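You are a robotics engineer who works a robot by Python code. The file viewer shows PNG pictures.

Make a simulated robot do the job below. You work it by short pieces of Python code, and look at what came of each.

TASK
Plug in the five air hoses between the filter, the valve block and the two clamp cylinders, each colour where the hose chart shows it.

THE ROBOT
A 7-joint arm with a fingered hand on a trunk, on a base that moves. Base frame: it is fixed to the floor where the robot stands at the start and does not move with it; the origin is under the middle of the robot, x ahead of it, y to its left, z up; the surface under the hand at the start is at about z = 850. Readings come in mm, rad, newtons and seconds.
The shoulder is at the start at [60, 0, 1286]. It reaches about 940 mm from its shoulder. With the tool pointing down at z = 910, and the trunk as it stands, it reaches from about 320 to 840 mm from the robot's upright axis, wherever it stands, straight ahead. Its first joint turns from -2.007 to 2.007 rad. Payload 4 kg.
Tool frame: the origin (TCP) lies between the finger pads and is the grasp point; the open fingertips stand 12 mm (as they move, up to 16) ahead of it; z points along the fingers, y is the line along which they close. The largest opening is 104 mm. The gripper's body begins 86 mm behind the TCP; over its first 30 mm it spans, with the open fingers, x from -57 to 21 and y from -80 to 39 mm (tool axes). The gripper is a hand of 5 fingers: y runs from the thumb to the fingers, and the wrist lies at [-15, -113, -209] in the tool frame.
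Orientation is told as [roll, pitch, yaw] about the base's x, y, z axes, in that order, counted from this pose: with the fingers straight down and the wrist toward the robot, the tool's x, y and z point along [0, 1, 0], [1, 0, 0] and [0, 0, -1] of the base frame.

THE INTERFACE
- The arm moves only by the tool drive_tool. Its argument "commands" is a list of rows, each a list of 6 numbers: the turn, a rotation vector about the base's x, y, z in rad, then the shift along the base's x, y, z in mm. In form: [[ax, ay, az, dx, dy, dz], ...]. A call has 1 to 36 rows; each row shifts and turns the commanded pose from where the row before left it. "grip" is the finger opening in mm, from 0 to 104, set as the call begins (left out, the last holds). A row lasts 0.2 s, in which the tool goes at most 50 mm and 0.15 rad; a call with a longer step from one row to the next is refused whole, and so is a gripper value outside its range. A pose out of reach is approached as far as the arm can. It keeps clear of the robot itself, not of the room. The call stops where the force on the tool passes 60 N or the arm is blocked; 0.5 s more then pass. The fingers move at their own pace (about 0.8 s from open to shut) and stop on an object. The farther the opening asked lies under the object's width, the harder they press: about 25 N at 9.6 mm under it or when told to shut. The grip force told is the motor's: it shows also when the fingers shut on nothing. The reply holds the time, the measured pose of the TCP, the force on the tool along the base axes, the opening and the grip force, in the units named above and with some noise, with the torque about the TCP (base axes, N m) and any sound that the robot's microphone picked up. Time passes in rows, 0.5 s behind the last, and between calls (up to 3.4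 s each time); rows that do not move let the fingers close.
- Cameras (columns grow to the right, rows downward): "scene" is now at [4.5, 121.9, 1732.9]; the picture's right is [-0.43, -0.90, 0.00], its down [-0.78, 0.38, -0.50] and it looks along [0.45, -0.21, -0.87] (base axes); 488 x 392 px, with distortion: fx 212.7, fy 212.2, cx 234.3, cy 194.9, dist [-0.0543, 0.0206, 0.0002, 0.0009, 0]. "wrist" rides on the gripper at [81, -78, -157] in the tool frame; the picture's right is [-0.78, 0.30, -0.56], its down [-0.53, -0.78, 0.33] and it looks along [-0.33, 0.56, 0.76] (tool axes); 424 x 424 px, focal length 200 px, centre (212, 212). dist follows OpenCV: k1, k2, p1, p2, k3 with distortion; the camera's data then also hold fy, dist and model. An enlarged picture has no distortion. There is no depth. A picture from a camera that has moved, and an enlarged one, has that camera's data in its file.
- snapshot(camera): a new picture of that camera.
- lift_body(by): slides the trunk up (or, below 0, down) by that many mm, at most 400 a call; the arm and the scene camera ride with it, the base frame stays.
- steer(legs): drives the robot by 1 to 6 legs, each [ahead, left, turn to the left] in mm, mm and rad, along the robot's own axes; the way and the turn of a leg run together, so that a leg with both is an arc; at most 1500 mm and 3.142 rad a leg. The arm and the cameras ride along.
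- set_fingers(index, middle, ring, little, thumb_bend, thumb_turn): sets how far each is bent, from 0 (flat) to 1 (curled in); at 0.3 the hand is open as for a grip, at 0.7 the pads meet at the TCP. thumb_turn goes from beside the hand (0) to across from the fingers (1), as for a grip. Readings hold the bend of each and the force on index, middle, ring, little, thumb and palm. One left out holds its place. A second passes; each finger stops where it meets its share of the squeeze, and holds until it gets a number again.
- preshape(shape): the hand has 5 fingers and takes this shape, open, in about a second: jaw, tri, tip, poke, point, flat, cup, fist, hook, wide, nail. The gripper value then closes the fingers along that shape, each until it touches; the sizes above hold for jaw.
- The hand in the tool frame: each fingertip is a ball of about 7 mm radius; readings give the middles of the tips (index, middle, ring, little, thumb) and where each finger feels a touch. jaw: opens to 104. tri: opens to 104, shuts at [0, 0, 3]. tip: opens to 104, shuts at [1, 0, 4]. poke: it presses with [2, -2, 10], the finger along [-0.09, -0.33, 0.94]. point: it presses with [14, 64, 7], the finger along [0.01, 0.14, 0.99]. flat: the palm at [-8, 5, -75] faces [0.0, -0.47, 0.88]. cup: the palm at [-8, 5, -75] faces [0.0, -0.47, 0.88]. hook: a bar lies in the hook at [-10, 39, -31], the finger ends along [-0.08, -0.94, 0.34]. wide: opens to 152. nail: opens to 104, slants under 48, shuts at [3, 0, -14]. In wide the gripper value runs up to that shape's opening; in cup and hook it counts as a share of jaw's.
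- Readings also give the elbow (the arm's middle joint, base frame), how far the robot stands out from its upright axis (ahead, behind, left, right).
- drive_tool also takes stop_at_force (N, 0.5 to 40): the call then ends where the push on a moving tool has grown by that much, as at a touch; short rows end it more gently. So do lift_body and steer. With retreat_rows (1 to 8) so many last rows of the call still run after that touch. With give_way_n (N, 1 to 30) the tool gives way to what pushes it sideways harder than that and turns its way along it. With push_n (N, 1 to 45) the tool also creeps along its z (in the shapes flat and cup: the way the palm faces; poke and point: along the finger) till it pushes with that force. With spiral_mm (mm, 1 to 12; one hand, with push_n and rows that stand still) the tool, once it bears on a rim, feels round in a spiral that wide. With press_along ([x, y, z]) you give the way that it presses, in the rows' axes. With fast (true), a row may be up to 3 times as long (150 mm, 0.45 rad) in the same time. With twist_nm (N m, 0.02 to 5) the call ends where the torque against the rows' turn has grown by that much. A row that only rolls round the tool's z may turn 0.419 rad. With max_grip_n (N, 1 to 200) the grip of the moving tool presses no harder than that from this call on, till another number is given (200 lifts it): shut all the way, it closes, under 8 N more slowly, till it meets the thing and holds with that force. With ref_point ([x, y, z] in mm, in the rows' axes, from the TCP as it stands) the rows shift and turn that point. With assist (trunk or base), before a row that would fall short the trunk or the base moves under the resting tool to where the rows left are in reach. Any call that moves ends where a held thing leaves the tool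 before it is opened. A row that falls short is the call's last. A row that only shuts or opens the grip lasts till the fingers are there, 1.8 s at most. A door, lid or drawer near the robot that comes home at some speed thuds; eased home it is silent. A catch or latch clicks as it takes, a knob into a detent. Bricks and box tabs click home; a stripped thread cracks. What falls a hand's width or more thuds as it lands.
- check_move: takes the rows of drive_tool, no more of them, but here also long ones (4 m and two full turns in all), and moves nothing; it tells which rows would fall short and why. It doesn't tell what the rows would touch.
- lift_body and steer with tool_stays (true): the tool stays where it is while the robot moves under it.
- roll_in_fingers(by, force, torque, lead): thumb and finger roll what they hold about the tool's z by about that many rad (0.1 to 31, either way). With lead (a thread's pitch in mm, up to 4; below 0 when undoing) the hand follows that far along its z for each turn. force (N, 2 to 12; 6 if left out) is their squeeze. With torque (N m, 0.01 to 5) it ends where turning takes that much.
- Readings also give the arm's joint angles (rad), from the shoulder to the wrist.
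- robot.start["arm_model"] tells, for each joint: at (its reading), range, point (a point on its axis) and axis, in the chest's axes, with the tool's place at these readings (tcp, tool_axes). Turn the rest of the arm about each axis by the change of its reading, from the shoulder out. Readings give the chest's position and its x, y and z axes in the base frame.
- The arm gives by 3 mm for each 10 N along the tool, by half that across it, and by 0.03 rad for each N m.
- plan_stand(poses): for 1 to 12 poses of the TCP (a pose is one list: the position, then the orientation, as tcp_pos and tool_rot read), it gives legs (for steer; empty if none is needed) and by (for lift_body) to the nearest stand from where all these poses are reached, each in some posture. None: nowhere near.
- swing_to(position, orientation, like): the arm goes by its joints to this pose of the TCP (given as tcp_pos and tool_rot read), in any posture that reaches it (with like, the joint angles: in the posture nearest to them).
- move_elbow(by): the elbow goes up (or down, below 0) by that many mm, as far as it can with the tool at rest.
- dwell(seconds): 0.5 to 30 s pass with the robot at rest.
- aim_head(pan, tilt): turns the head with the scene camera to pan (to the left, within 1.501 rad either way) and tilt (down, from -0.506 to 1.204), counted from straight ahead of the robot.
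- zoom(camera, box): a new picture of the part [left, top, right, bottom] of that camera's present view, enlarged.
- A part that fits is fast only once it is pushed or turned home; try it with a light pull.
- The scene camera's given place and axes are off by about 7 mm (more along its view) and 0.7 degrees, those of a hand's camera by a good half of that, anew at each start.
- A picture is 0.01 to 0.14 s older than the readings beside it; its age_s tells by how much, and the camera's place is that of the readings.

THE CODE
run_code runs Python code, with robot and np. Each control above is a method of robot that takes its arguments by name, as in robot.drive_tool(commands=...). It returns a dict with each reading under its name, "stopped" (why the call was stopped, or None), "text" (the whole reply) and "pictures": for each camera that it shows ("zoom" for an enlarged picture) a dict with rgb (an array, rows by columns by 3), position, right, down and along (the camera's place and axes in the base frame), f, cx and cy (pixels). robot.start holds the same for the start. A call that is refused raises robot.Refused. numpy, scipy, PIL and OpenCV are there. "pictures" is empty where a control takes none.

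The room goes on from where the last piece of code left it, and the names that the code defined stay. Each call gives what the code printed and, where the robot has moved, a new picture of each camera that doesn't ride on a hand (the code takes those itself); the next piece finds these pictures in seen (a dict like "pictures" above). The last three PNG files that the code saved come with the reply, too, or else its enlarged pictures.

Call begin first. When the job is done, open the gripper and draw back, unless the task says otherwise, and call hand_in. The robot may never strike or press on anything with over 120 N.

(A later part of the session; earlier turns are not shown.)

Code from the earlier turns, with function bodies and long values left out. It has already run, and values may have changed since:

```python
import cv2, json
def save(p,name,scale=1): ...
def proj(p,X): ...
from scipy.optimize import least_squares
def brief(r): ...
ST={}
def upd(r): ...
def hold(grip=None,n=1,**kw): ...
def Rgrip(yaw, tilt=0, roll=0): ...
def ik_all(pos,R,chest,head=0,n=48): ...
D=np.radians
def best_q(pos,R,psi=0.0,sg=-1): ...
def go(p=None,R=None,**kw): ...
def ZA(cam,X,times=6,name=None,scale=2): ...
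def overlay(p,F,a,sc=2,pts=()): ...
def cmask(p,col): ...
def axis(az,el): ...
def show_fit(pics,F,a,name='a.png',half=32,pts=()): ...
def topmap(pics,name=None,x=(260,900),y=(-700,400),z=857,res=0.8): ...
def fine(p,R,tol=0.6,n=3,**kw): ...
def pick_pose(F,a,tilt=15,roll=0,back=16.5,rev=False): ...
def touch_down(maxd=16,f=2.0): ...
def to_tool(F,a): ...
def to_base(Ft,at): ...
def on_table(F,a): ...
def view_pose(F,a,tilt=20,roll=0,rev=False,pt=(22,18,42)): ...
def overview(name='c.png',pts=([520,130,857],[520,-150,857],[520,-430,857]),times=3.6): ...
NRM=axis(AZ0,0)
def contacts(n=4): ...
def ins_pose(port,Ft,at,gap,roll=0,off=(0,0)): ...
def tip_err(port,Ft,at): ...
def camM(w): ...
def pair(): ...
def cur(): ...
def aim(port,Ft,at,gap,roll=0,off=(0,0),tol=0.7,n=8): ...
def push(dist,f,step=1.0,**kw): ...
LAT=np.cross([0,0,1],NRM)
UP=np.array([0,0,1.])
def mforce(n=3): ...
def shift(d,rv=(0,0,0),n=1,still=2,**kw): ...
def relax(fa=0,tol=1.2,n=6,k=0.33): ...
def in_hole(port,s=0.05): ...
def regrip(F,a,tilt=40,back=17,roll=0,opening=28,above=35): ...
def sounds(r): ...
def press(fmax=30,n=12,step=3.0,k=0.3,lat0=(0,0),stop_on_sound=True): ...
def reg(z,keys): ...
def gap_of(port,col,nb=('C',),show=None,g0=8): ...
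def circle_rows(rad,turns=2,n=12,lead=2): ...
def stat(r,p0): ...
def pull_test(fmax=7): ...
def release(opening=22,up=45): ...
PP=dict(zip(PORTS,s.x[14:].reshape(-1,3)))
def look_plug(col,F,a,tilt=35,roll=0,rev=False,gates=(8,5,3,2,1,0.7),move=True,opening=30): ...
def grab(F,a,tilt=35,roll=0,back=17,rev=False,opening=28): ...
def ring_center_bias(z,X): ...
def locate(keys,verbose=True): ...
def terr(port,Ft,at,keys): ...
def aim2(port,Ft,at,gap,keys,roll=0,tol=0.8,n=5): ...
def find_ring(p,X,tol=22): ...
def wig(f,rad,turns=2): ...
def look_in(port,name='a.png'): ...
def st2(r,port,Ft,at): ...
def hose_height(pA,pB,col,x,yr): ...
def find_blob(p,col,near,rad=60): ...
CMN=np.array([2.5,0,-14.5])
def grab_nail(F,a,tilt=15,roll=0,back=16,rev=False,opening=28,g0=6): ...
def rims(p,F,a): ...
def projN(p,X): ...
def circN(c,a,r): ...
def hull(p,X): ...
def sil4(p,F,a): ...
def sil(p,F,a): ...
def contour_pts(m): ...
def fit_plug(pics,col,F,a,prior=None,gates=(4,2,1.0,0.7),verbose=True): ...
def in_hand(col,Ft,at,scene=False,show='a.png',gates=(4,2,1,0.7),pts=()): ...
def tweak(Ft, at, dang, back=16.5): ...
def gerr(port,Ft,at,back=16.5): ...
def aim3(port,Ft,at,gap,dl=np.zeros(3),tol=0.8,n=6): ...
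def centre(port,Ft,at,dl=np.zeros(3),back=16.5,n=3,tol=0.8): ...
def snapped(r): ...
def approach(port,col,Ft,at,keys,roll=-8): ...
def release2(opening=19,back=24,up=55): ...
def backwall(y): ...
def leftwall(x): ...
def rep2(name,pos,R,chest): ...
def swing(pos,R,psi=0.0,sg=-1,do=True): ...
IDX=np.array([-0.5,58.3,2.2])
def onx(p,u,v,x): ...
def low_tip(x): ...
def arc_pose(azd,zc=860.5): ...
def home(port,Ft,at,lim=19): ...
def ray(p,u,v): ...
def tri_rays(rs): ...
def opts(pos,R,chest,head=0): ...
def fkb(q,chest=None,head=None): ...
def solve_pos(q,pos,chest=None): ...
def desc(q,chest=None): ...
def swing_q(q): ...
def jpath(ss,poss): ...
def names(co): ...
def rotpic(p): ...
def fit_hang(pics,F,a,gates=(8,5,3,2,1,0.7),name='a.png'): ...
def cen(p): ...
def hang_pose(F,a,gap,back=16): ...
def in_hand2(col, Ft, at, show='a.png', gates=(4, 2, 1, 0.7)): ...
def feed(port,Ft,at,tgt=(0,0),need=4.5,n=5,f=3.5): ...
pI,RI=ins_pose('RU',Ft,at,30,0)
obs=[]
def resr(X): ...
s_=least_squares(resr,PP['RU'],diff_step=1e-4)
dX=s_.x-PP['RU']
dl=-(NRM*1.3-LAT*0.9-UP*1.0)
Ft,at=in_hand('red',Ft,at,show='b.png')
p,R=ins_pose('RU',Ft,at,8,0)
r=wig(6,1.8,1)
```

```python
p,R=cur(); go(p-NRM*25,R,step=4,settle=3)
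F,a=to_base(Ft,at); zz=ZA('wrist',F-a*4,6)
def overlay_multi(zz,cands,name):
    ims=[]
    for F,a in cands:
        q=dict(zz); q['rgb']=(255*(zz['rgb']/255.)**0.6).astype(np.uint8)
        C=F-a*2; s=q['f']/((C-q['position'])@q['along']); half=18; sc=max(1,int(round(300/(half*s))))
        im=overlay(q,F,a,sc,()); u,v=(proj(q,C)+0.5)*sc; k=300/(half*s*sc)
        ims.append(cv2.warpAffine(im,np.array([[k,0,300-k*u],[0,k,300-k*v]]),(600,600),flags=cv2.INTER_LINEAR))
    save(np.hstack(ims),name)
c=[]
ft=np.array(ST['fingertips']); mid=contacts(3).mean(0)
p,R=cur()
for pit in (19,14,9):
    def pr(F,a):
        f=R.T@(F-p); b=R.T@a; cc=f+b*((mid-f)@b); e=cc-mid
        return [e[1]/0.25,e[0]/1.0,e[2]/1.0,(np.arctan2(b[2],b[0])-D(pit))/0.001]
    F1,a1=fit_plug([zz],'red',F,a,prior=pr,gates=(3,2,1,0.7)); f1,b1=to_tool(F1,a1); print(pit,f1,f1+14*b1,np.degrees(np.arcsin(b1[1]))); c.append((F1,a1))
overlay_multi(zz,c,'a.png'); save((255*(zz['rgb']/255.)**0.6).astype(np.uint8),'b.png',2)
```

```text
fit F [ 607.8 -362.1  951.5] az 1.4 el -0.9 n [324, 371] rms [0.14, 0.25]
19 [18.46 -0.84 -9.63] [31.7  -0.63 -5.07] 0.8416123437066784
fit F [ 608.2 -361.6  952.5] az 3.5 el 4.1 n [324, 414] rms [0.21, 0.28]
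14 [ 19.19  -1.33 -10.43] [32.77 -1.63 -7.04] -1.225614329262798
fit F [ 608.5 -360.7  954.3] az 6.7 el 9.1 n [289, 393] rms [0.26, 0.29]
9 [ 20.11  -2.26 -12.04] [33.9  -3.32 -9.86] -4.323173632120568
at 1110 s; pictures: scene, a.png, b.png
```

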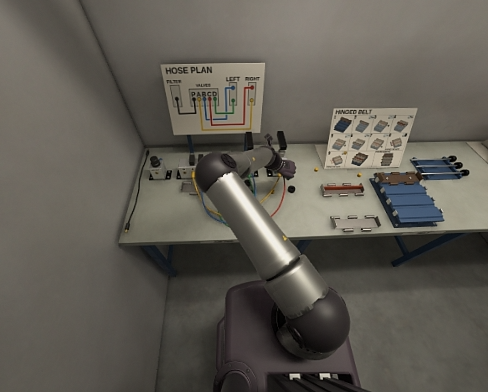

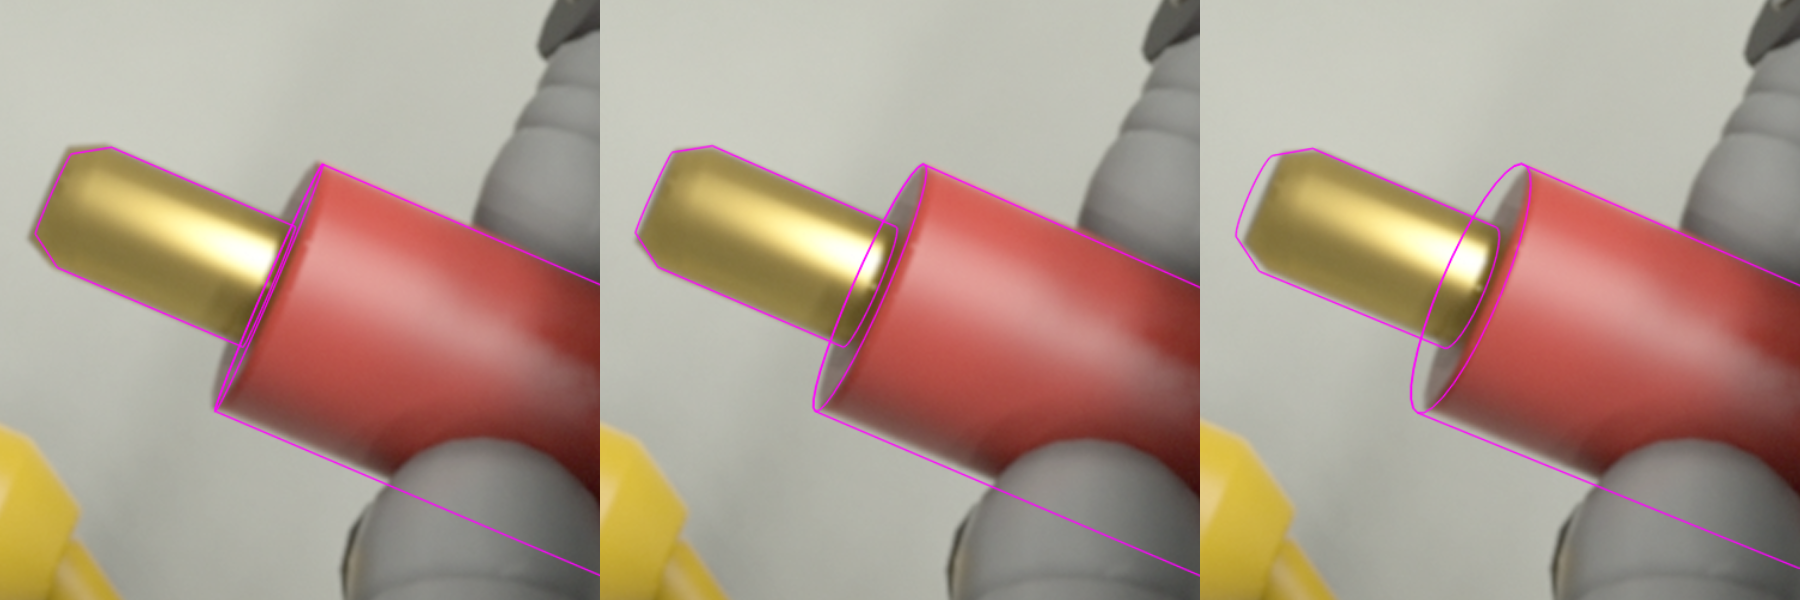

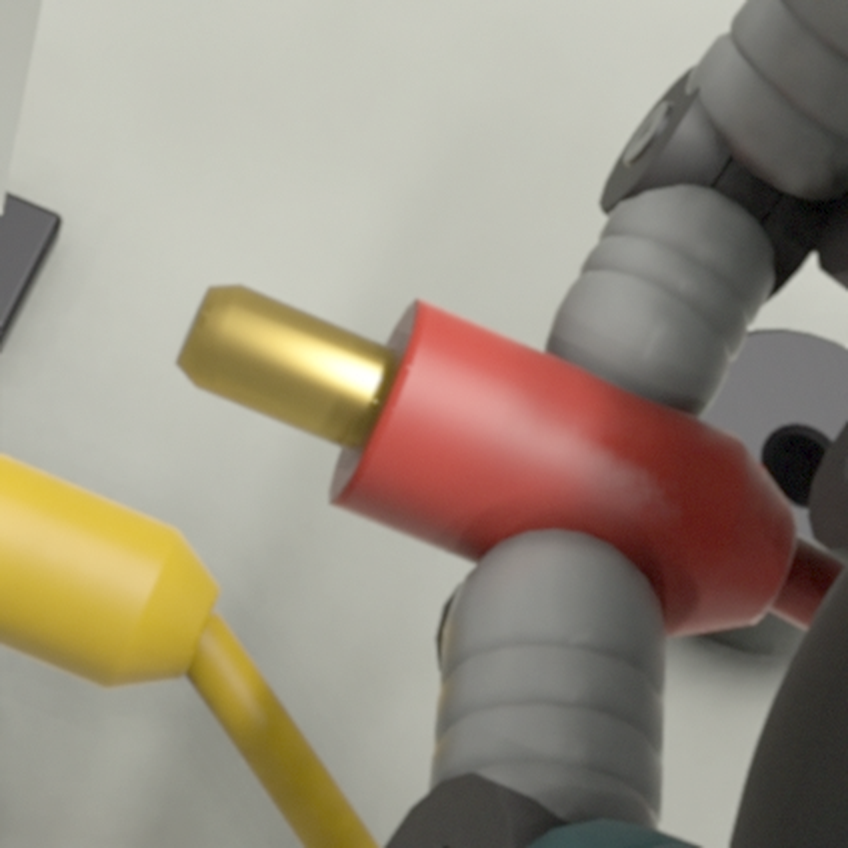

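```python
Ft,at=to_tool(*c[1]); print(Ft,at)
dl=-(NRM*1.0-LAT*0.5-UP*0.5)
p,R=ins_pose('RU',Ft,at,18,0); go(p-dl,R,step=4,ang=0.04,settle=2,stop_at_force=3)
p,R=ins_pose('RU',Ft,at,8,0); go(p-dl,R,step=3,settle=2,stop_at_force=3)
aim3('RU',Ft,at,3,dl,n=3)
r=push(11,4.0,step=1.0); st2(r,'RU',Ft,at); look_in('RU')
```

```text
[ 19.19  -1.33 -10.43] [ 0.97 -0.02  0.24]
aim3 2 [-1.02  0.33  1.69]
push 11 stop [-0.9, -1.0, -0.6] [-0.03, -0.04, -0.02] w 8.3 25.3 [[2.6, 6.8, -13.8], None, None, None, [1.9, -8.1, -15.4]] []
F -0.9 -1.0 -0.6 T [-0.03, -0.04, -0.02] tip [ 5.84 -1.74 -0.24] g 25.3 [2.6, 6.8, -13.8] [1.9, -8.1, -15.4] ["stopped in row 11: the force on the tool changed by as much as was asked; the commanded pose now lies on the row's line, as far along as the tool got"]
at 1117 s; pictures: scene, a.png
```

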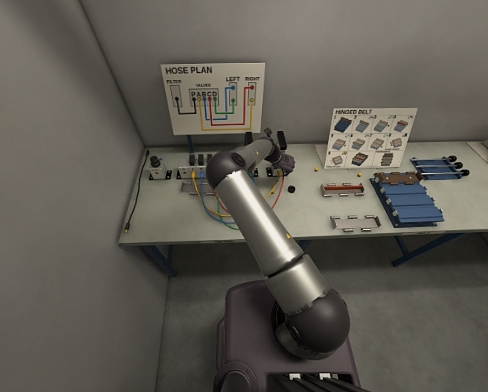

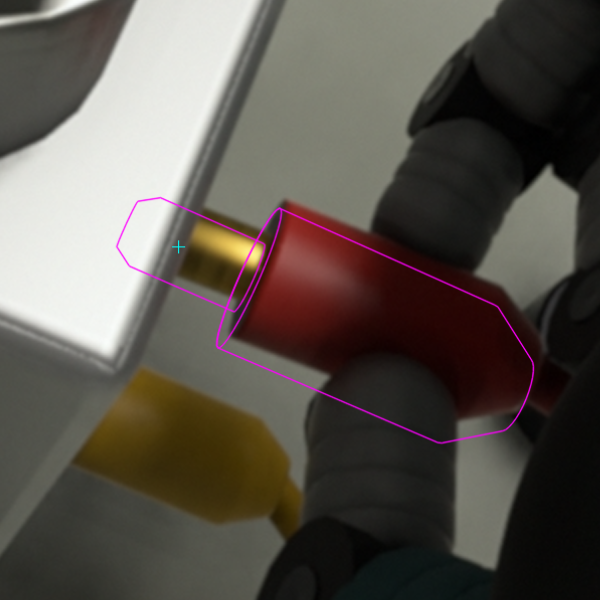

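```python
ok=home('RU',Ft,at,lim=20); print(ok)
```

```text
F -10.2 -0.1 -0.0 T [0.0, -0.17, 0.02] tip [12.17 -1.98 -0.82] g 25.3 [2.7, 7.0, -13.8] [2.0, -8.7, -14.1] []
F -16.4 1.1 0.1 T [-0.03, -0.25, -0.04] tip [16.67 -0.63 -2.12] g 24.8 [3.2, 6.9, -13.4] [2.2, -9.1, -15.1] ['heard: snap']
True
at 1127 s; pictures: scene, a.png
```

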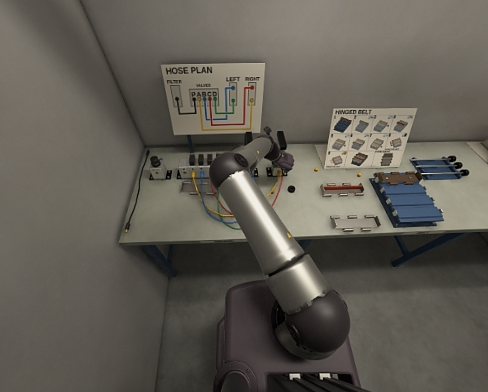

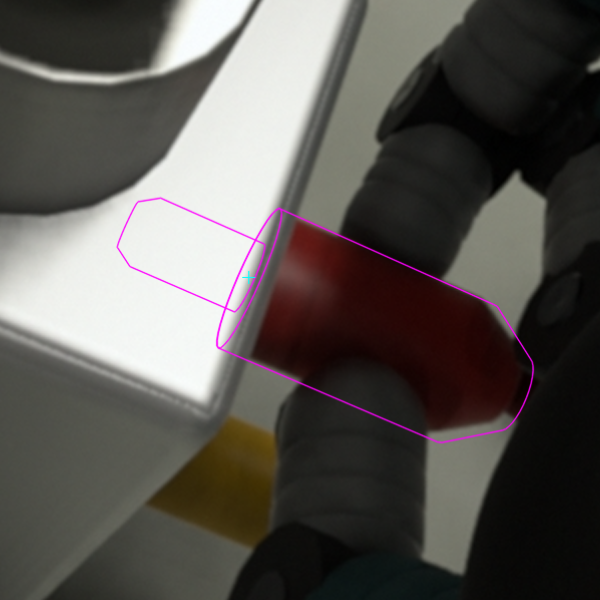

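```python
print(pull_test()); r=release2(opening=21,back=24,up=55)
p,R=cur(); r=go(p-NRM*50+[0,0,10],R,step=12,settle=2)
z=ZA('wrist',PP['RU']-[10,0,25],3,'a.png',2); brief(r)
```

```text
relaxed [0.58 0.62 0.55] [-0.01, 0.01, 0.07]
pull 7.0 N, moved -1.1 []
(np.float64(7.041761232483891), np.float64(-1.0747689176148065))
relaxed [ 0.56  1.   -0.09] [0.05, 0.04, 0.0]
open [0.14, 0.24, -0.14] [0.1, 0.0, 0.1, 0.0, 0.0, 0.0] 22.5
[0.0, -0.2, 0.1] [0.1, 0.0, 0.0, 0.0, 0.0, 0.0]
t:1142.3 | stopped:None | tcp_pos:[546.8, -365.2, 1000.8] | tool_rot:[0.241, -0.001, -1.551] | force:[0.4, -0.5, -0.3] | ft_torque:[0.01, 0.02, 0.05] | width:24.4 | grip_force:0.0 | finger forces:[0.0, 0.0, 0.1, 0.0, 0.1, 0.0] | joint angles:[-0.693, 1.126, -0.951, 1.543, 0.26, 0.616, 1.623] | elbow:[221.0, -98.3, 1383.9] | robot x, y, heading:[-81.9, -302.4, -0.002] | chest position:[-78.6, -297.5, 1230.6]
  >> mean force: [-0.17, -0.31, 0.01]
  >> joints allow a turn about the tool's z of: [1.92, -6.283]
at 1142 s; pictures: scene, a.png
```

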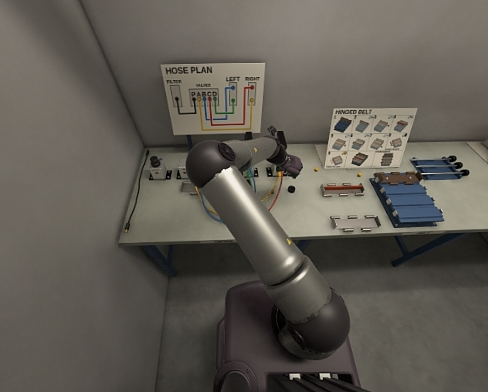

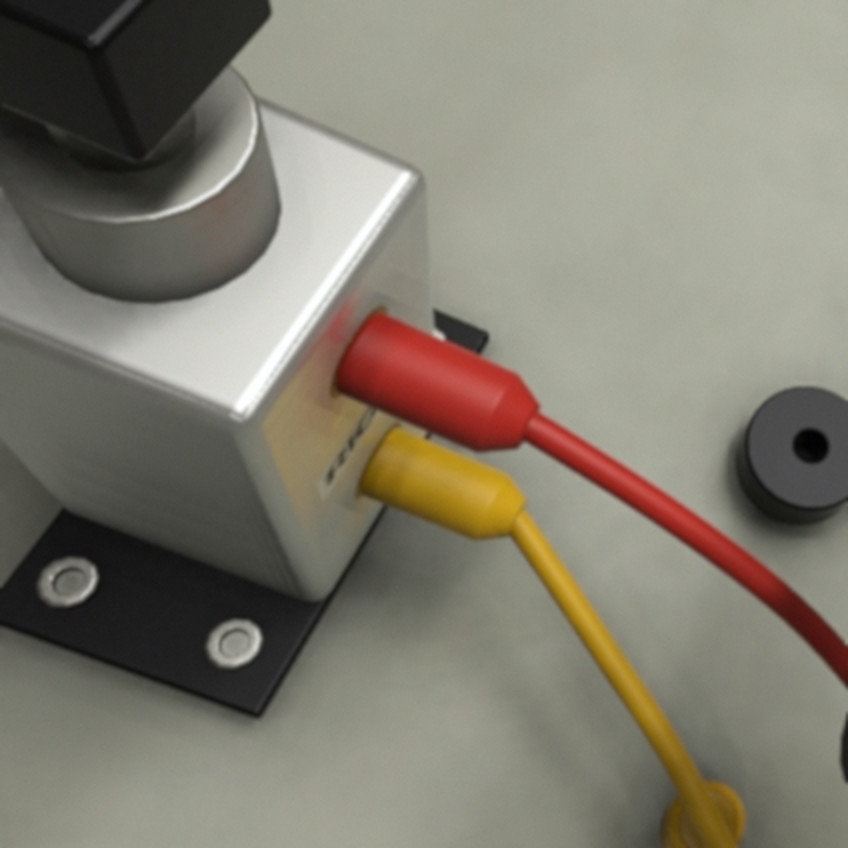

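```python
p,R=cur(); r=go(np.array([430,-330,1090.]),R,step=25)
way=[(-170,0,0,[362,255,859]),(-160,-10,0,[360,230,900]),(-130,-15,15,[360,170,930]),(-90,-10,25,[380,100,940]),(-45,0,10,[440,70,940]),(2,0,-8,[560,98,905])]
def opts2(pos,R,chest,head=0):
    s=[x for x in ik_all(pos,R,np.array(chest,float),head,36) if x[2][1]>0 and x[1]>0.12 and abs(x[0])<1.6]
    for sg in (-1,1):
        t=[x for x in s if x[2][5]*sg>0]
        print('   sg',sg,' '.join('%.1f:(%.1f %.1f %.1f|%d)'%(x[0],x[2][4],x[2][5],x[2][6],x[3][1]) for x in t[::2]))
for chest in ([-40,-40,1230],[-40,-160,1300]):
    print('chest',chest)
    for az,el,ro,pos in way:
        R=Rgrip(D(az),D(25+el),D(ro)); p=np.array(pos)-R@CMN
        print(az,el,ro,np.round(p+R@[-15,-113,-209])); opts2(p,R,chest)
```

```text
chest [-40, -40, 1230]
-170 0 0 [ 478.  161. 1028.]
   sg -1 -1.4:(-1.1 -1.8 1.2|267) -1.0:(-1.3 -1.6 1.1|253) -0.7:(-1.6 -1.4 1.1|217) -0.3:(-1.9 -1.2 1.1|161) 0.0:(-2.2 -1.0 1.2|93) 0.3:(-2.6 -0.8 1.4|21) 1.2:(2.5 -0.9 2.2|-120) 1.6:(2.1 -1.1 2.3|-143)
   sg 1 -1.4:(2.1 1.8 -2.0|267) -1.0:(1.8 1.6 -2.0|253) -0.7:(1.5 1.4 -2.1|217) -0.3:(1.2 1.2 -2.0|161) 0.0:(0.9 1.0 -1.9|93) 0.3:(0.5 0.8 -1.7|21) 0.7:(0.0 0.8 -1.4|-45) 1.0:(-0.4 0.8 -1.1|-99) 1.4:(-0.8 1.0 -0.9|-135)
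-160 -10 0 [ 462.  147. 1083.]
   sg -1 -1.4:(-1.2 -1.9 0.9|279) -1.0:(-1.4 -1.6 0.8|261) -0.7:(-1.7 -1.4 0.8|218) -0.3:(-2.0 -1.1 0.9|156) 0.0:(-2.3 -0.9 1.0|80) 0.3:(-2.7 -0.8 1.3|2) 1.2:(2.4 -0.9 2.1|-148) 1.6:(2.0 -1.1 2.3|-171)
   sg 1 -1.4:(2.0 1.9 -2.3|279) -1.0:(1.7 1.6 -2.3|261) -0.7:(1.5 1.4 -2.3|218) -0.3:(1.2 1.1 -2.3|156) 0.0:(0.9 0.9 -2.1|80) 0.3:(0.4 0.8 -1.9|2) 0.7:(-0.1 0.7 -1.5|-70) 1.0:(-0.5 0.8 -1.2|-127) 1.4:(-0.9 1.0 -1.0|-163)
-130 -15 15 [ 439.  170. 1141.]
   sg -1 -1.6:(-1.4 -1.9 0.4|294) -1.2:(-1.7 -1.6 0.4|287) -0.9:(-1.9 -1.4 0.5|254) -0.5:(-2.2 -1.1 0.6|197) -0.2:(-2.6 -1.0 0.8|125) 0.9:(2.4 -1.0 1.7|-96) 1.2:(2.1 -1.2 1.9|-142) 1.6:(1.9 -1.4 2.0|-163)
   sg 1 -1.6:(1.7 1.9 -2.7|294) -1.2:(1.5 1.6 -2.7|287) -0.9:(1.2 1.4 -2.7|254) -0.5:(0.9 1.1 -2.5|197) -0.2:(0.6 1.0 -2.3|125) 0.2:(0.2 0.9 -2.0|46) 0.5:(-0.3 0.9 -1.7|-30) 0.9:(-0.7 1.0 -1.4|-96) 1.2:(-1.0 1.2 -1.2|-142) 1.6:(-1.3 1.4 -1.1|-163)
-90 -10 25 [ 405.  167. 1154.]
   sg -1 -1.6:(-1.7 -1.6 -0.2|302) -1.2:(-1.9 -1.3 -0.2|295) -0.9:(-2.2 -1.1 -0.0|260) -0.5:(-2.6 -0.9 0.2|201) 0.5:(2.4 -1.0 1.2|-36) 0.9:(2.1 -1.2 1.4|-104) 1.2:(1.8 -1.4 1.5|-152) 1.6:(1.6 -1.7 1.5|-174)
   sg 1 -0.3:(0.4 0.8 -2.8|165) 0.0:(-0.1 0.8 -2.4|85) 0.3:(-0.6 0.9 -2.1|2) 0.7:(-0.9 1.1 -1.9|-72) 1.0:(-1.2 1.3 -1.7|-131) 1.4:(-1.4 1.6 -1.6|-167)
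-45 0 10 [ 429.  197. 1126.]
   sg -1 -1.6:(-2.0 -1.4 -0.8|297) -1.2:(-2.3 -1.2 -0.6|293) -0.9:(-2.7 -1.0 -0.4|263) 0.2:(2.4 -1.1 0.4|67) 0.5:(2.1 -1.3 0.6|-6) 0.9:(1.9 -1.5 0.7|-70) 1.2:(1.6 -1.8 0.8|-117)
   sg 1 -1.6:(1.1 1.4 2.4|297) -1.2:(0.8 1.2 2.5|293) -0.9:(0.5 1.0 2.7|263) 0.0:(-0.5 1.0 -2.8|106) 0.3:(-0.9 1.2 -2.6|29) 0.7:(-1.2 1.4 -2.5|-40) 1.0:(-1.4 1.7 -2.4|-96)
2 0 -8 [ 457.  230. 1057.]
   sg -1 -1.6:(-2.3 -0.9 -1.2|283) -1.2:(-2.7 -0.8 -1.0|284) -0.3:(2.4 -0.9 -0.3|194) 0.0:(2.0 -1.0 -0.1|132) 0.3:(1.7 -1.2 -0.0|65) 0.7:(1.5 -1.5 -0.0|2) 1.0:(1.2 -1.7 -0.1|-48) 1.4:(0.9 -1.9 -0.2|-83)
   sg 1 -1.6:(0.9 0.9 1.9|283) -1.2:(0.5 0.8 2.1|284) -0.9:(-0.0 0.7 2.5|263) -0.5:(-0.5 0.8 2.8|221)
chest [-40, -160, 1300]
-170 0 0 [ 478.  161. 1028.]
   sg -1 -1.6:(-0.7 -1.6 1.5|131) -1.2:(-1.1 -1.5 1.4|137) -0.9:(-1.4 -1.4 1.4|126) -0.5:(-1.7 -1.2 1.4|100) -0.2:(-2.0 -1.1 1.4|62) 0.2:(-2.4 -0.9 1.5|16) 1.2:(2.6 -0.9 2.1|-109) 1.6:(2.2 -1.0 2.3|-131)
   sg 1 -1.6:(2.4 1.6 -1.6|131) -1.2:(2.1 1.5 -1.7|137) -0.9:(1.8 1.4 -1.8|126) -0.5:(1.5 1.2 -1.8|100) -0.2:(1.1 1.1 -1.7|62) 0.2:(0.8 0.9 -1.6|16) 0.5:(0.4 0.8 -1.5|-30) 0.9:(-0.1 0.8 -1.2|-74) 1.2:(-0.5 0.9 -1.0|-109) 1.6:(-0.9 1.0 -0.9|-131)
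-160 -10 0 [ 462.  147. 1083.]
   sg -1 -1.6:(-0.8 -1.7 1.2|154) -1.2:(-1.1 -1.6 1.1|158) -0.9:(-1.4 -1.4 1.1|143) -0.5:(-1.7 -1.2 1.1|109) -0.2:(-2.0 -1.0 1.1|62) 0.2:(-2.4 -0.8 1.3|6) 1.0:(2.7 -0.8 2.0|-125) 1.4:(2.2 -0.9 2.2|-158)
   sg 1 -1.6:(2.3 1.7 -1.9|154) -1.2:(2.0 1.6 -2.0|158) -0.9:(1.7 1.4 -2.1|143) -0.5:(1.4 1.2 -2.1|109) -0.2:(1.1 1.0 -2.0|62) 0.2:(0.7 0.8 -1.9|6) 0.5:(0.3 0.7 -1.6|-51) 0.9:(-0.2 0.7 -1.3|-103) 1.2:(-0.7 0.8 -1.1|-143) 1.6:(-1.1 1.0 -0.9|-167)
-130 -15 15 [ 439.  170. 1141.]
   sg -1 -1.6:(-1.3 -1.7 0.8|171) -1.2:(-1.5 -1.5 0.7|174) -0.9:(-1.8 -1.3 0.8|156) -0.5:(-2.1 -1.1 0.8|120) -0.2:(-2.5 -1.0 1.0|70) 0.7:(2.7 -0.9 1.6|-73) 1.0:(2.3 -1.0 1.8|-120) 1.4:(2.0 -1.2 2.0|-152)
   sg 1 -1.6:(1.9 1.7 -2.4|171) -1.2:(1.6 1.5 -2.4|174) -0.9:(1.3 1.3 -2.4|156) -0.5:(1.0 1.1 -2.3|120) -0.2:(0.7 1.0 -2.1|70) 0.2:(0.2 0.9 -1.9|12) 0.5:(-0.2 0.9 -1.6|-45) 0.9:(-0.7 1.0 -1.4|-98) 1.2:(-1.0 1.1 -1.2|-138) 1.6:(-1.3 1.3 -1.1|-161)
-90 -10 25 [ 405.  167. 1154.]
   sg -1 -1.6:(-1.6 -1.6 0.1|179) -1.2:(-1.9 -1.4 0.2|183) -0.9:(-2.2 -1.1 0.3|165) -0.5:(-2.5 -1.0 0.4|127) 0.3:(2.7 -0.9 1.1|-17) 0.7:(2.3 -1.1 1.4|-77) 1.0:(2.0 -1.3 1.5|-127) 1.4:(1.7 -1.5 1.6|-162)
   sg 1 -0.9:(1.0 1.1 -2.9|165) -0.5:(0.6 1.0 -2.7|127) -0.2:(0.2 0.9 -2.4|75) 0.2:(-0.2 0.9 -2.1|13) 0.5:(-0.7 1.0 -1.9|-48) 0.9:(-1.0 1.2 -1.7|-104) 1.2:(-1.3 1.4 -1.6|-147) 1.6:(-1.6 1.6 -1.6|-172)
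-45 0 10 [ 429.  197. 1126.]
   sg -1 -1.6:(-2.0 -1.5 -0.4|171) -1.2:(-2.3 -1.3 -0.3|176) -0.9:(-2.6 -1.2 -0.2|162) 0.2:(2.6 -1.2 0.5|32) 0.5:(2.2 -1.4 0.6|-22) 0.9:(1.9 -1.5 0.7|-71) 1.2:(1.6 -1.7 0.8|-110)
   sg 1 -1.6:(1.2 1.5 2.7|171) -1.2:(0.9 1.3 2.8|176) 0.0:(-0.4 1.2 -2.8|59) 0.3:(-0.8 1.3 -2.6|4) 0.7:(-1.1 1.4 -2.5|-48) 1.0:(-1.4 1.6 -2.4|-92) 1.4:(-1.6 1.8 -2.4|-124)
2 0 -8 [ 457.  230. 1057.]
   sg -1 -1.6:(-2.4 -1.2 -0.9|145) -1.2:(-2.7 -1.1 -0.7|151) -0.2:(2.4 -1.2 -0.3|91) 0.2:(2.0 -1.3 -0.2|53) 0.5:(1.7 -1.4 -0.1|12) 0.9:(1.4 -1.6 -0.1|-24) 1.2:(1.1 -1.7 -0.2|-55) 1.6:(0.7 -1.8 -0.3|-74)
   sg 1 -1.6:(0.8 1.2 2.3|145) -1.2:(0.4 1.1 2.4|151) -0.9:(0.0 1.1 2.6|143) -0.5:(-0.4 1.1 2.7|122)
at 1144 s; pictures: scene
```

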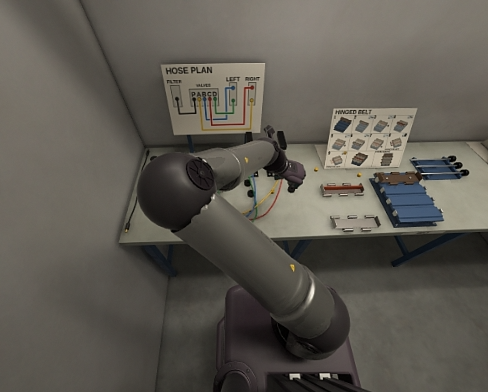

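```python
Rk=Rgrip(D(180),D(15),0); pk=np.array([320,-90,1100.])
b=best_q(pk,Rk,1.25,-1); qk=b[2]; qc=np.array(ST['joint angles'])
for s_ in np.linspace(0,1,9): desc(qc+(qk-qc)*s_)
print(b[3])
```

```text
[-1.09  0.84 -1.19  1.94  0.16  0.64  1.64] G [ 427. -331. 1104.] plug az 1 el -11 z [ 0.24  0.01 -0.97] wrist [ 361. -219. 1289.] cam [ 467. -253. 1261.]
[-0.86  0.88 -0.85  1.93  0.45  0.44  1.75] G [ 445. -284. 1005.] plug az -6 el -5 z [ 0.38  0.24 -0.89] wrist [ 369. -220. 1208.] cam [ 473. -263. 1182.]
[-0.64  0.93 -0.52  1.92  0.75  0.24  1.85] G [ 449. -242.  933.] plug az -22 el -2 z [ 0.57  0.34 -0.75] wrist [ 363. -215. 1141.] cam [ 453. -279. 1110.]
[-0.41  0.97 -0.18  1.9   1.04  0.03  1.96] G [ 443. -211.  889.] plug az -45 el -7 z [ 0.74  0.25 -0.62] wrist [ 350. -200. 1095.] cam [ 411. -286. 1050.]
[-0.19  1.02  0.15  1.89  1.33 -0.17  2.07] G [ 427. -188.  869.] plug az -71 el -17 z [ 0.8  0.  -0.6] wrist [ 340. -177. 1077.] cam [ 358. -271. 1014.]
[ 0.03  1.06  0.48  1.87  1.63 -0.37  2.18] G [ 402. -164.  874.] plug az -101 el -27 z [ 0.67 -0.25 -0.7 ] wrist [ 342. -153. 1092.] cam [ 310. -231. 1013.]
[ 0.26  1.11  0.82  1.86  1.92 -0.57  2.29] G [ 372. -132.  912.] plug az -135 el -31 z [ 0.38 -0.35 -0.85] wrist [ 356. -143. 1137.] cam [ 282. -183. 1059.]
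[ 0.48  1.15  1.15  1.85  2.22 -0.78  2.4 ] G [ 346. -101.  992.] plug az -163 el -23 z [ 0.03 -0.25 -0.97] wrist [ 377. -157. 1209.] cam [ 278. -154. 1151.]
[ 0.7   1.2   1.49  1.83  2.51 -0.98  2.51] G [ 321.  -90. 1115.] plug az -180 el -10 z [-0.26 -0.   -0.97] wrist [ 389. -203. 1298.] cam [ 282. -168. 1273.]
[ 226.13 -507.69 1357.66]
at 1144 s; pictures: none, as the robot has not moved
```

```python
r=upd(robot.lift_body(by=120)); 
qc=np.array(ST['joint angles'])
qm,_=solve_pos(qc+(qk-qc)*0.5,np.array([430,-200,1130.]))
for s_ in np.linspace(0,1,5): desc(qc+(qm-qc)*s_)
for s_ in np.linspace(0,1,5): desc(qm+(qk-qm)*s_)
```

```text
[-1.08  0.84 -1.18  1.94  0.16  0.64  1.64] G [ 428. -329. 1224.] plug az 1 el -11 z [ 0.24  0.01 -0.97] wrist [ 363. -217. 1409.] cam [ 469. -251. 1382.]
[-0.86  0.78 -0.85  1.98  0.45  0.44  1.75] G [ 434. -281. 1145.] plug az -8 el -4 z [ 0.41  0.29 -0.87] wrist [ 356. -228. 1351.] cam [ 459. -273. 1324.]
[-0.63  0.73 -0.52  2.03  0.75  0.24  1.85] G [ 439. -237. 1113.] plug az -25 el -1 z [ 0.63  0.38 -0.68] wrist [ 341. -224. 1316.] cam [ 430. -290. 1285.]
[-0.4   0.67 -0.18  2.07  1.04  0.03  1.96] G [ 440. -210. 1113.] plug az -46 el -5 z [ 0.82  0.26 -0.51] wrist [ 324. -210. 1307.] cam [ 388. -295. 1263.]
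[-0.17  0.61  0.15  2.11  1.33 -0.17  2.07] G [ 430. -200. 1130.] plug az -68 el -14 z [ 0.89  0.02 -0.45] wrist [ 307. -192. 1319.] cam [ 337. -285. 1259.]
[-0.17  0.61  0.15  2.11  1.33 -0.17  2.07] G [ 430. -200. 1130.] plug az -68 el -14 z [ 0.89  0.02 -0.45] wrist [ 307. -192. 1319.] cam [ 337. -285. 1259.]
[ 0.04  0.76  0.48  2.04  1.63 -0.37  2.18] G [ 410. -183. 1094.] plug az -94 el -25 z [ 0.78 -0.25 -0.57] wrist [ 317. -165. 1300.] cam [ 301. -248. 1222.]
[ 0.26  0.91  0.82  1.97  1.92 -0.57  2.29] G [ 374. -152. 1087.] plug az -127 el -31 z [ 0.49 -0.39 -0.78] wrist [ 334. -148. 1310.] cam [ 271. -198. 1228.]
[ 0.48  1.05  1.15  1.9   2.22 -0.78  2.4 ] G [ 341. -111. 1131.] plug az -159 el -26 z [ 0.1  -0.3  -0.95] wrist [ 361. -154. 1352.] cam [ 265. -158. 1288.]
[ 0.7   1.2   1.49  1.83  2.51 -0.98  2.51] G [ 322.  -88. 1236.] plug az -180 el -10 z [-0.26 -0.   -0.97] wrist [ 390. -202. 1420.] cam [ 283. -166. 1394.]
at 1146 s; pictures: scene
```

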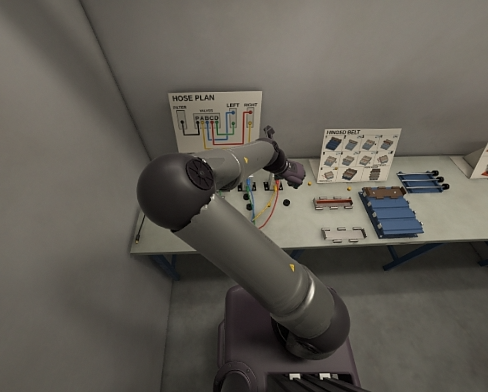

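```python
r=swing_q(qm); r=swing_q(qk)
r=upd(robot.steer(legs=[[30,260,0]])); brief(r)
r=upd(robot.lift_body(by=-120)); 
r=upd(robot.aim_head(pan=0.15,tilt=0.9))
M=overview('c.png',pts=([520,220,857],[520,-80,857],[520,-380,857]))
```

```text
t:1149.2 | stopped:None | tcp_pos:[442.8, -197.2, 1123.4] | tool_rot:[-0.118, 1.1, 3.023] | force:[0.2, 0.2, -0.2] | ft_torque:[0.02, 0.02, 0.0] | width:24.4 | grip_force:0.1 | finger forces:[0.1, 0.0, 0.0, 0.0, 0.0, 0.0] | joint angles:[-0.199, 0.606, 0.133, 2.112, 1.379, -0.161, 2.039] | elbow:[170.8, -257.3, 1637.0] | robot x, y, heading:[-81.9, -302.4, -0.002] | chest position:[-80.1, -296.9, 1349.7]
t:1152.7 | stopped:None | tcp_pos:[320.6, -90.7, 1220.3] | tool_rot:[0.266, -0.003, 1.573] | force:[-1.0, 0.5, 0.3] | ft_torque:[0.0, -0.01, -0.03] | width:24.4 | grip_force:0.0 | finger forces:[0.0, 0.0, 0.0, 0.0, 0.0, 0.1] | joint angles:[0.702, 1.178, 1.473, 1.834, 2.538, -0.967, 2.487] | elbow:[226.5, -506.0, 1482.3] | robot x, y, heading:[-81.9, -302.4, -0.002] | chest position:[-79.5, -297.4, 1349.9]
t:1155.0 | stopped:None | tcp_pos:[351.6, 169.4, 1218.7] | tool_rot:[0.265, -0.001, 1.57] | force:[-0.4, 1.1, 0.6] | ft_torque:[-0.01, 0.03, 0.02] | width:24.4 | grip_force:0.0 | finger forces:[0.0, 0.0, 0.0, 0.0, 0.0, 0.0] | joint angles:[0.7, 1.178, 1.471, 1.833, 2.538, -0.967, 2.487] | elbow:[256.3, -244.4, 1483.8] | robot x, y, heading:[-54.7, -38.3, -0.004] | chest position:[-49.2, -36.7, 1350.4]
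at 1158 s; pictures: scene, c.png
```

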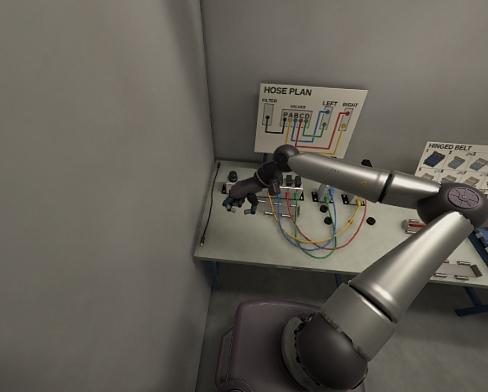

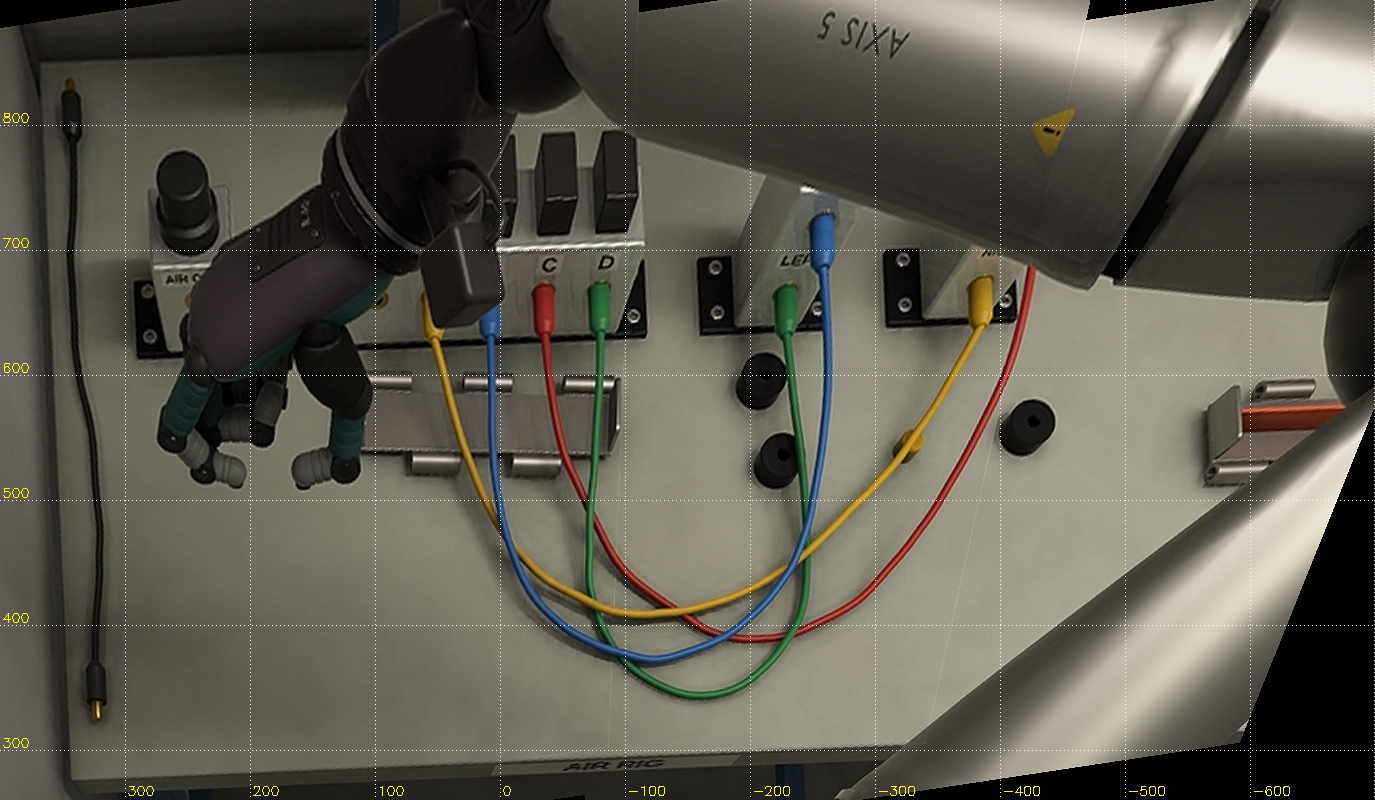

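```python
print([round(leftwall(x),1) for x in (280,340,400,620)], IDX if 'IDX' in globals() else None)
r=upd(robot.preshape(shape='tip')); r=hold(104,3); print(r['fingertips'])
IDX=np.array(r['fingertips'][0])
Rd=Rgrip(D(182),D(5),D(0)); 
r=go(np.array([356,300,930.])-Rd@IDX,Rd,step=25,settle=3); brief(r)
F=np.array([338,323,858.5]); a=axis(D(181),0)
z=ZA('wrist',F-a*6,3.5,'b.png',2)
F,a=fit_plug([z],'black',F,a,prior=on_table,gates=(6,4,2,1,0.7)); show_fit([z],F,a,half=40)
```

```text
[np.float64(357.1), np.float64(359.4), np.float64(361.7), np.float64(370.3)] [-0.5 58.3  2.2]
[[0.6, 58.2, 2.9], [-9.1, -4.0, -46.1], [-25.4, -6.6, -55.3], [-35.5, -7.5, -62.5], [0.1, -58.6, 2.5]]
t:1162.7 | stopped:None | tcp_pos:[358.6, 243.6, 932.0] | tool_rot:[0.089, 0.0, 1.601] | force:[-0.4, 0.1, 1.4] | ft_torque:[-0.01, -0.01, -0.03] | width:92.3 | grip_force:0.1 | finger forces:[0.0, 0.0, 0.0, 0.1, 0.0, 0.1] | joint angles:[0.38, 1.332, 1.089, 1.815, 2.215, -0.49, 2.522] | elbow:[323.2, -166.7, 1312.2] | robot x, y, heading:[-54.7, -38.0, -0.004] | chest position:[-50.1, -36.5, 1231.0]
  >> mean force: [0.11, 0.07, 0.08]
  >> joints allow a turn about the tool's z of: [0.698, -5.76]
fit F [336.2 322.5 859.3] az -175.9 el 2.4 n [112, 116] rms [0.2, 0.26]
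at 1163 s; pictures: scene, b.png, a.png
```

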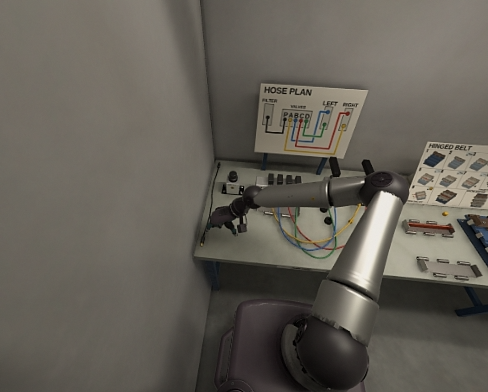

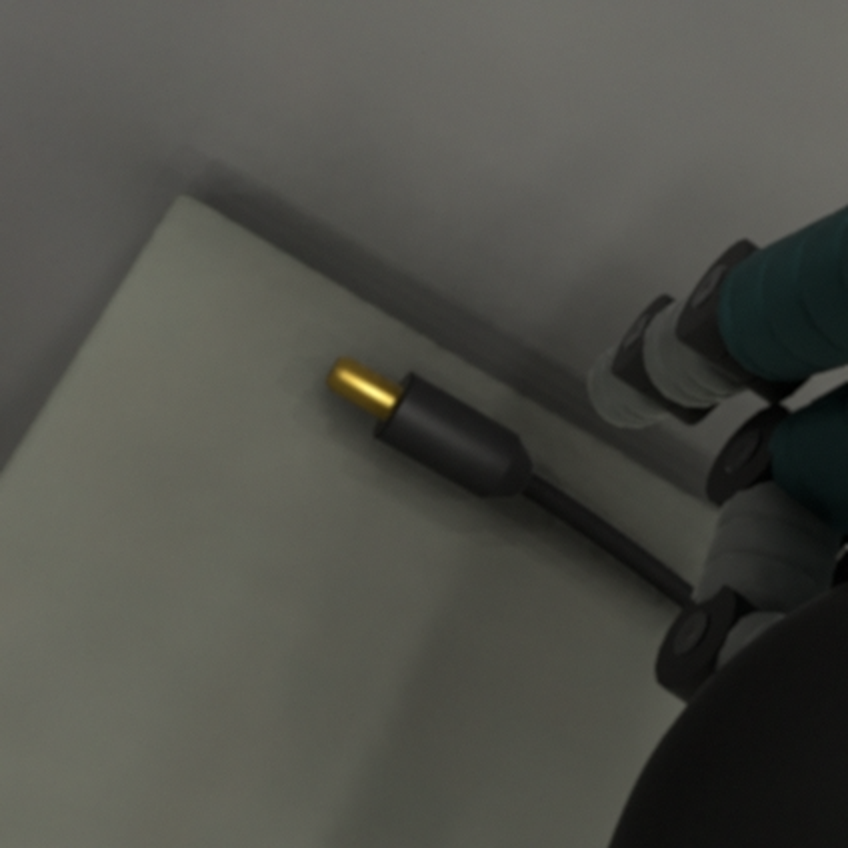

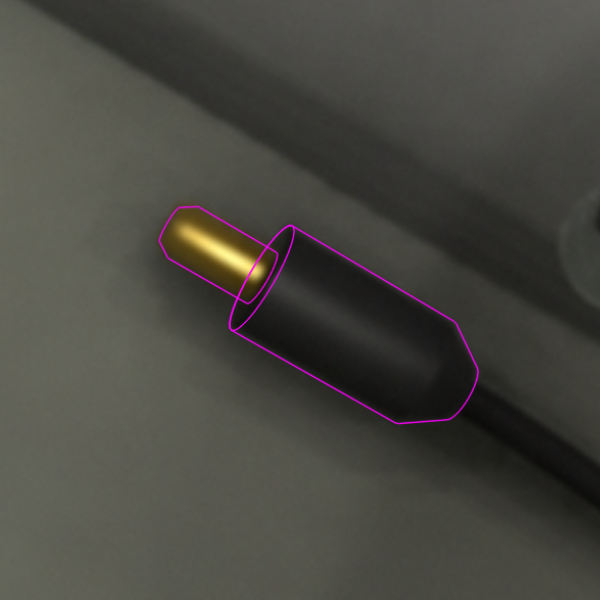

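```python
Rd=Rgrip(D(182),D(5),D(1.0))
r=go(np.array([351,341.5,885.])-Rd@IDX,Rd,step=10,settle=2,stop_at_force=4); p,R=cur(); print('index',p+R@IDX,r['force'])
r=go(np.array([351,342,860.])-Rd@IDX,Rd,step=3,settle=1,stop_at_force=3); p,R=cur(); print('index',p+R@IDX,r['force'],r.get('touch'))
z=ZA('wrist',F-a*6,3.5,'b.png',1)
if not r['stopped']:
    r=go(p+[0,-52,0],Rd,step=2.5,settle=3,stop_at_force=5); p,R=cur(); print('index',p+R@IDX,r['force'])
    z=ZA('wrist',F+[0,-50,0],3,'a.png',1)
    M=topmap([ZA('scene',[550,280,857],3.2)],'c.png',y=(0,400))
```

```text
index [351.8  339.73 882.21] [-0.1, 0.2, -0.1]
index [351.89 340.04 860.55] [0.1, 0.6, 0.2] None
index [351.43 288.62 860.61] [-0.2, -0.1, -0.8]
at 1176 s; pictures: scene, b.png, a.png, c.png
```

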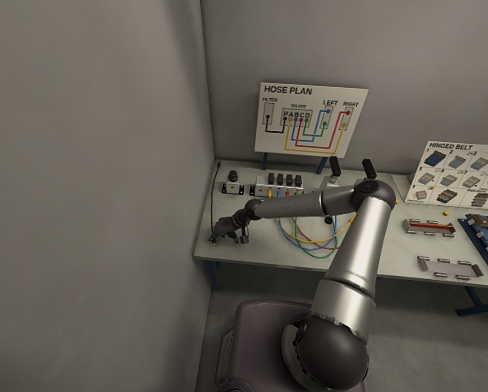

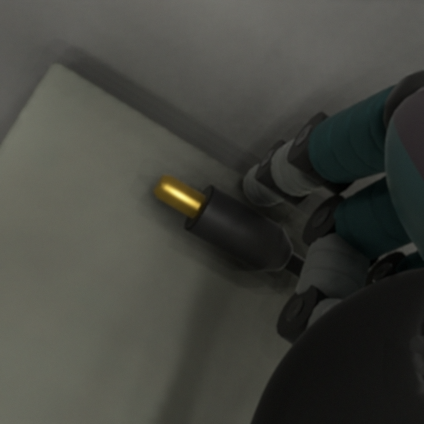

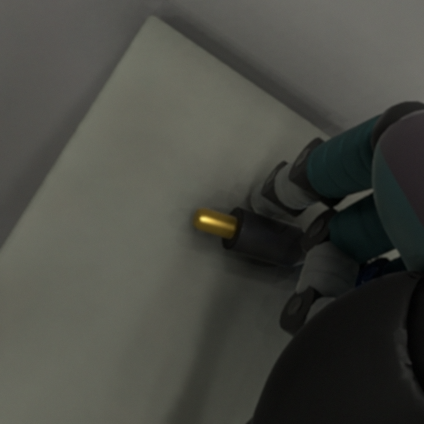

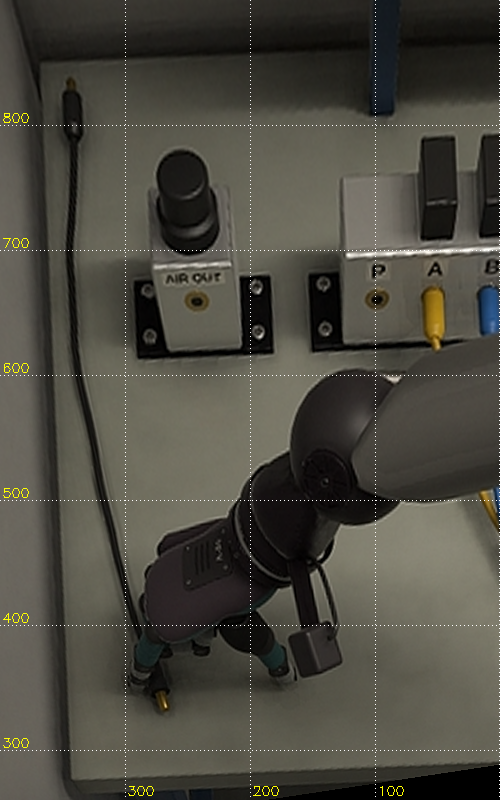

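```python
p,R=cur(); r=go(p+[0,10,0],R,step=2,settle=3)
z=ZA('wrist',[345,272,858],3,'b.png',1)
p,R=cur(); r=go(p+[0,0,60],R,step=6,settle=3)
z=ZA('wrist',[345,272,858],3.5)
F,a=fit_plug([z],'black',np.array([338,270,858.5]),axis(D(-160),0),prior=on_table,gates=(10,6,4,2,1,0.7)); show_fit([z],F,a,half=40)
```

```text
fit F [338.3 276.1 859.5] az -177.0 el 2.9 n [37, 124] rms [0.38, 0.38]
at 1183 s; pictures: scene, b.png, a.png
```

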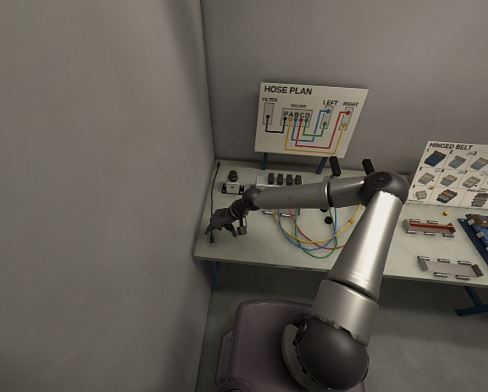

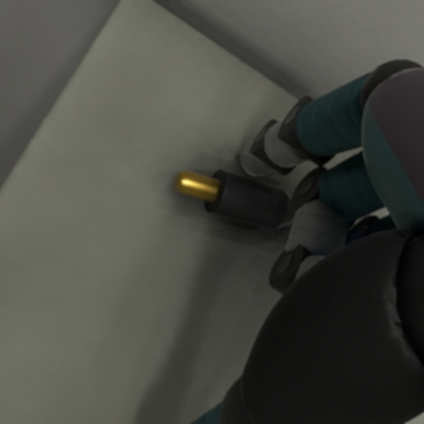

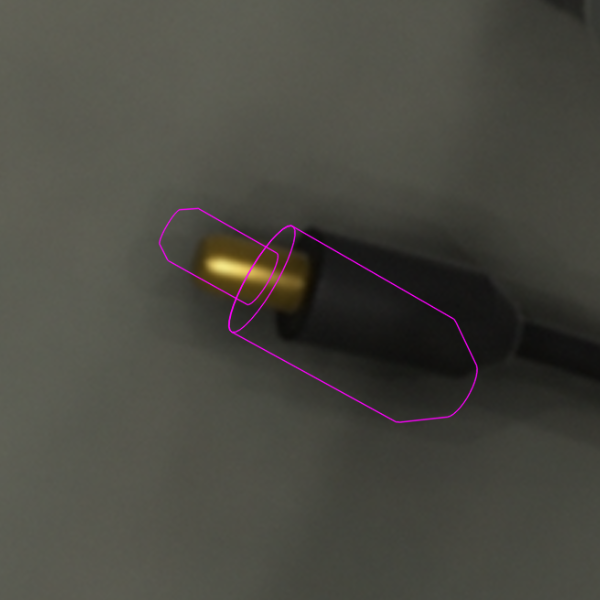

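```python
_cmask0=cmask
def cmask(p,col):
    if col!='black': return _cmask0(p,col)
    g=cv2.GaussianBlur(p['rgb'].astype(np.float32).mean(2),(0,0),0.9)
    bg=cv2.morphologyEx(g,cv2.MORPH_CLOSE,cv2.getStructuringElement(cv2.MORPH_ELLIPSE,(121,121)))
    bg=cv2.GaussianBlur(bg,(0,0),6)
    m=(g<BK[0]*bg).astype(np.uint8)
    return cv2.morphologyEx(m,cv2.MORPH_CLOSE,np.ones((7,7),np.uint8))
BK=[0.62]
r=upd(robot.preshape(shape='nail')); r=hold(30,2)
F=np.array([345,277,858.5]); a=axis(D(-160),0)
F,a=look_plug('black',F,a,tilt=25,gates=(5,3,2,1,0.7))
z=ZA('wrist',F-a*6,3.5); save(np.hstack([z['rgb'],np.dstack([cmask(z,'black')*255]*3)]),'b.png',1); rep2()
```

```text
fit F [343.1 279.1 859. ] az -160.4 el 1.7 n [121, 126] rms [0.29, 0.23]
Traceback (most recent call last):
  File "code163", line 13, in <module>
    z=ZA('wrist',F-a*6,3.5); save(np.hstack([z['rgb'],np.dstack([cmask(z,'black')*255]*3)]),'b.png',1); rep2()
                                                                                                        ~~~~^^
TypeError: rep2() missing 4 required positional arguments: 'name', 'pos', 'R', and 'chest'
at 1191 s; pictures: scene, a.png, b.png
```

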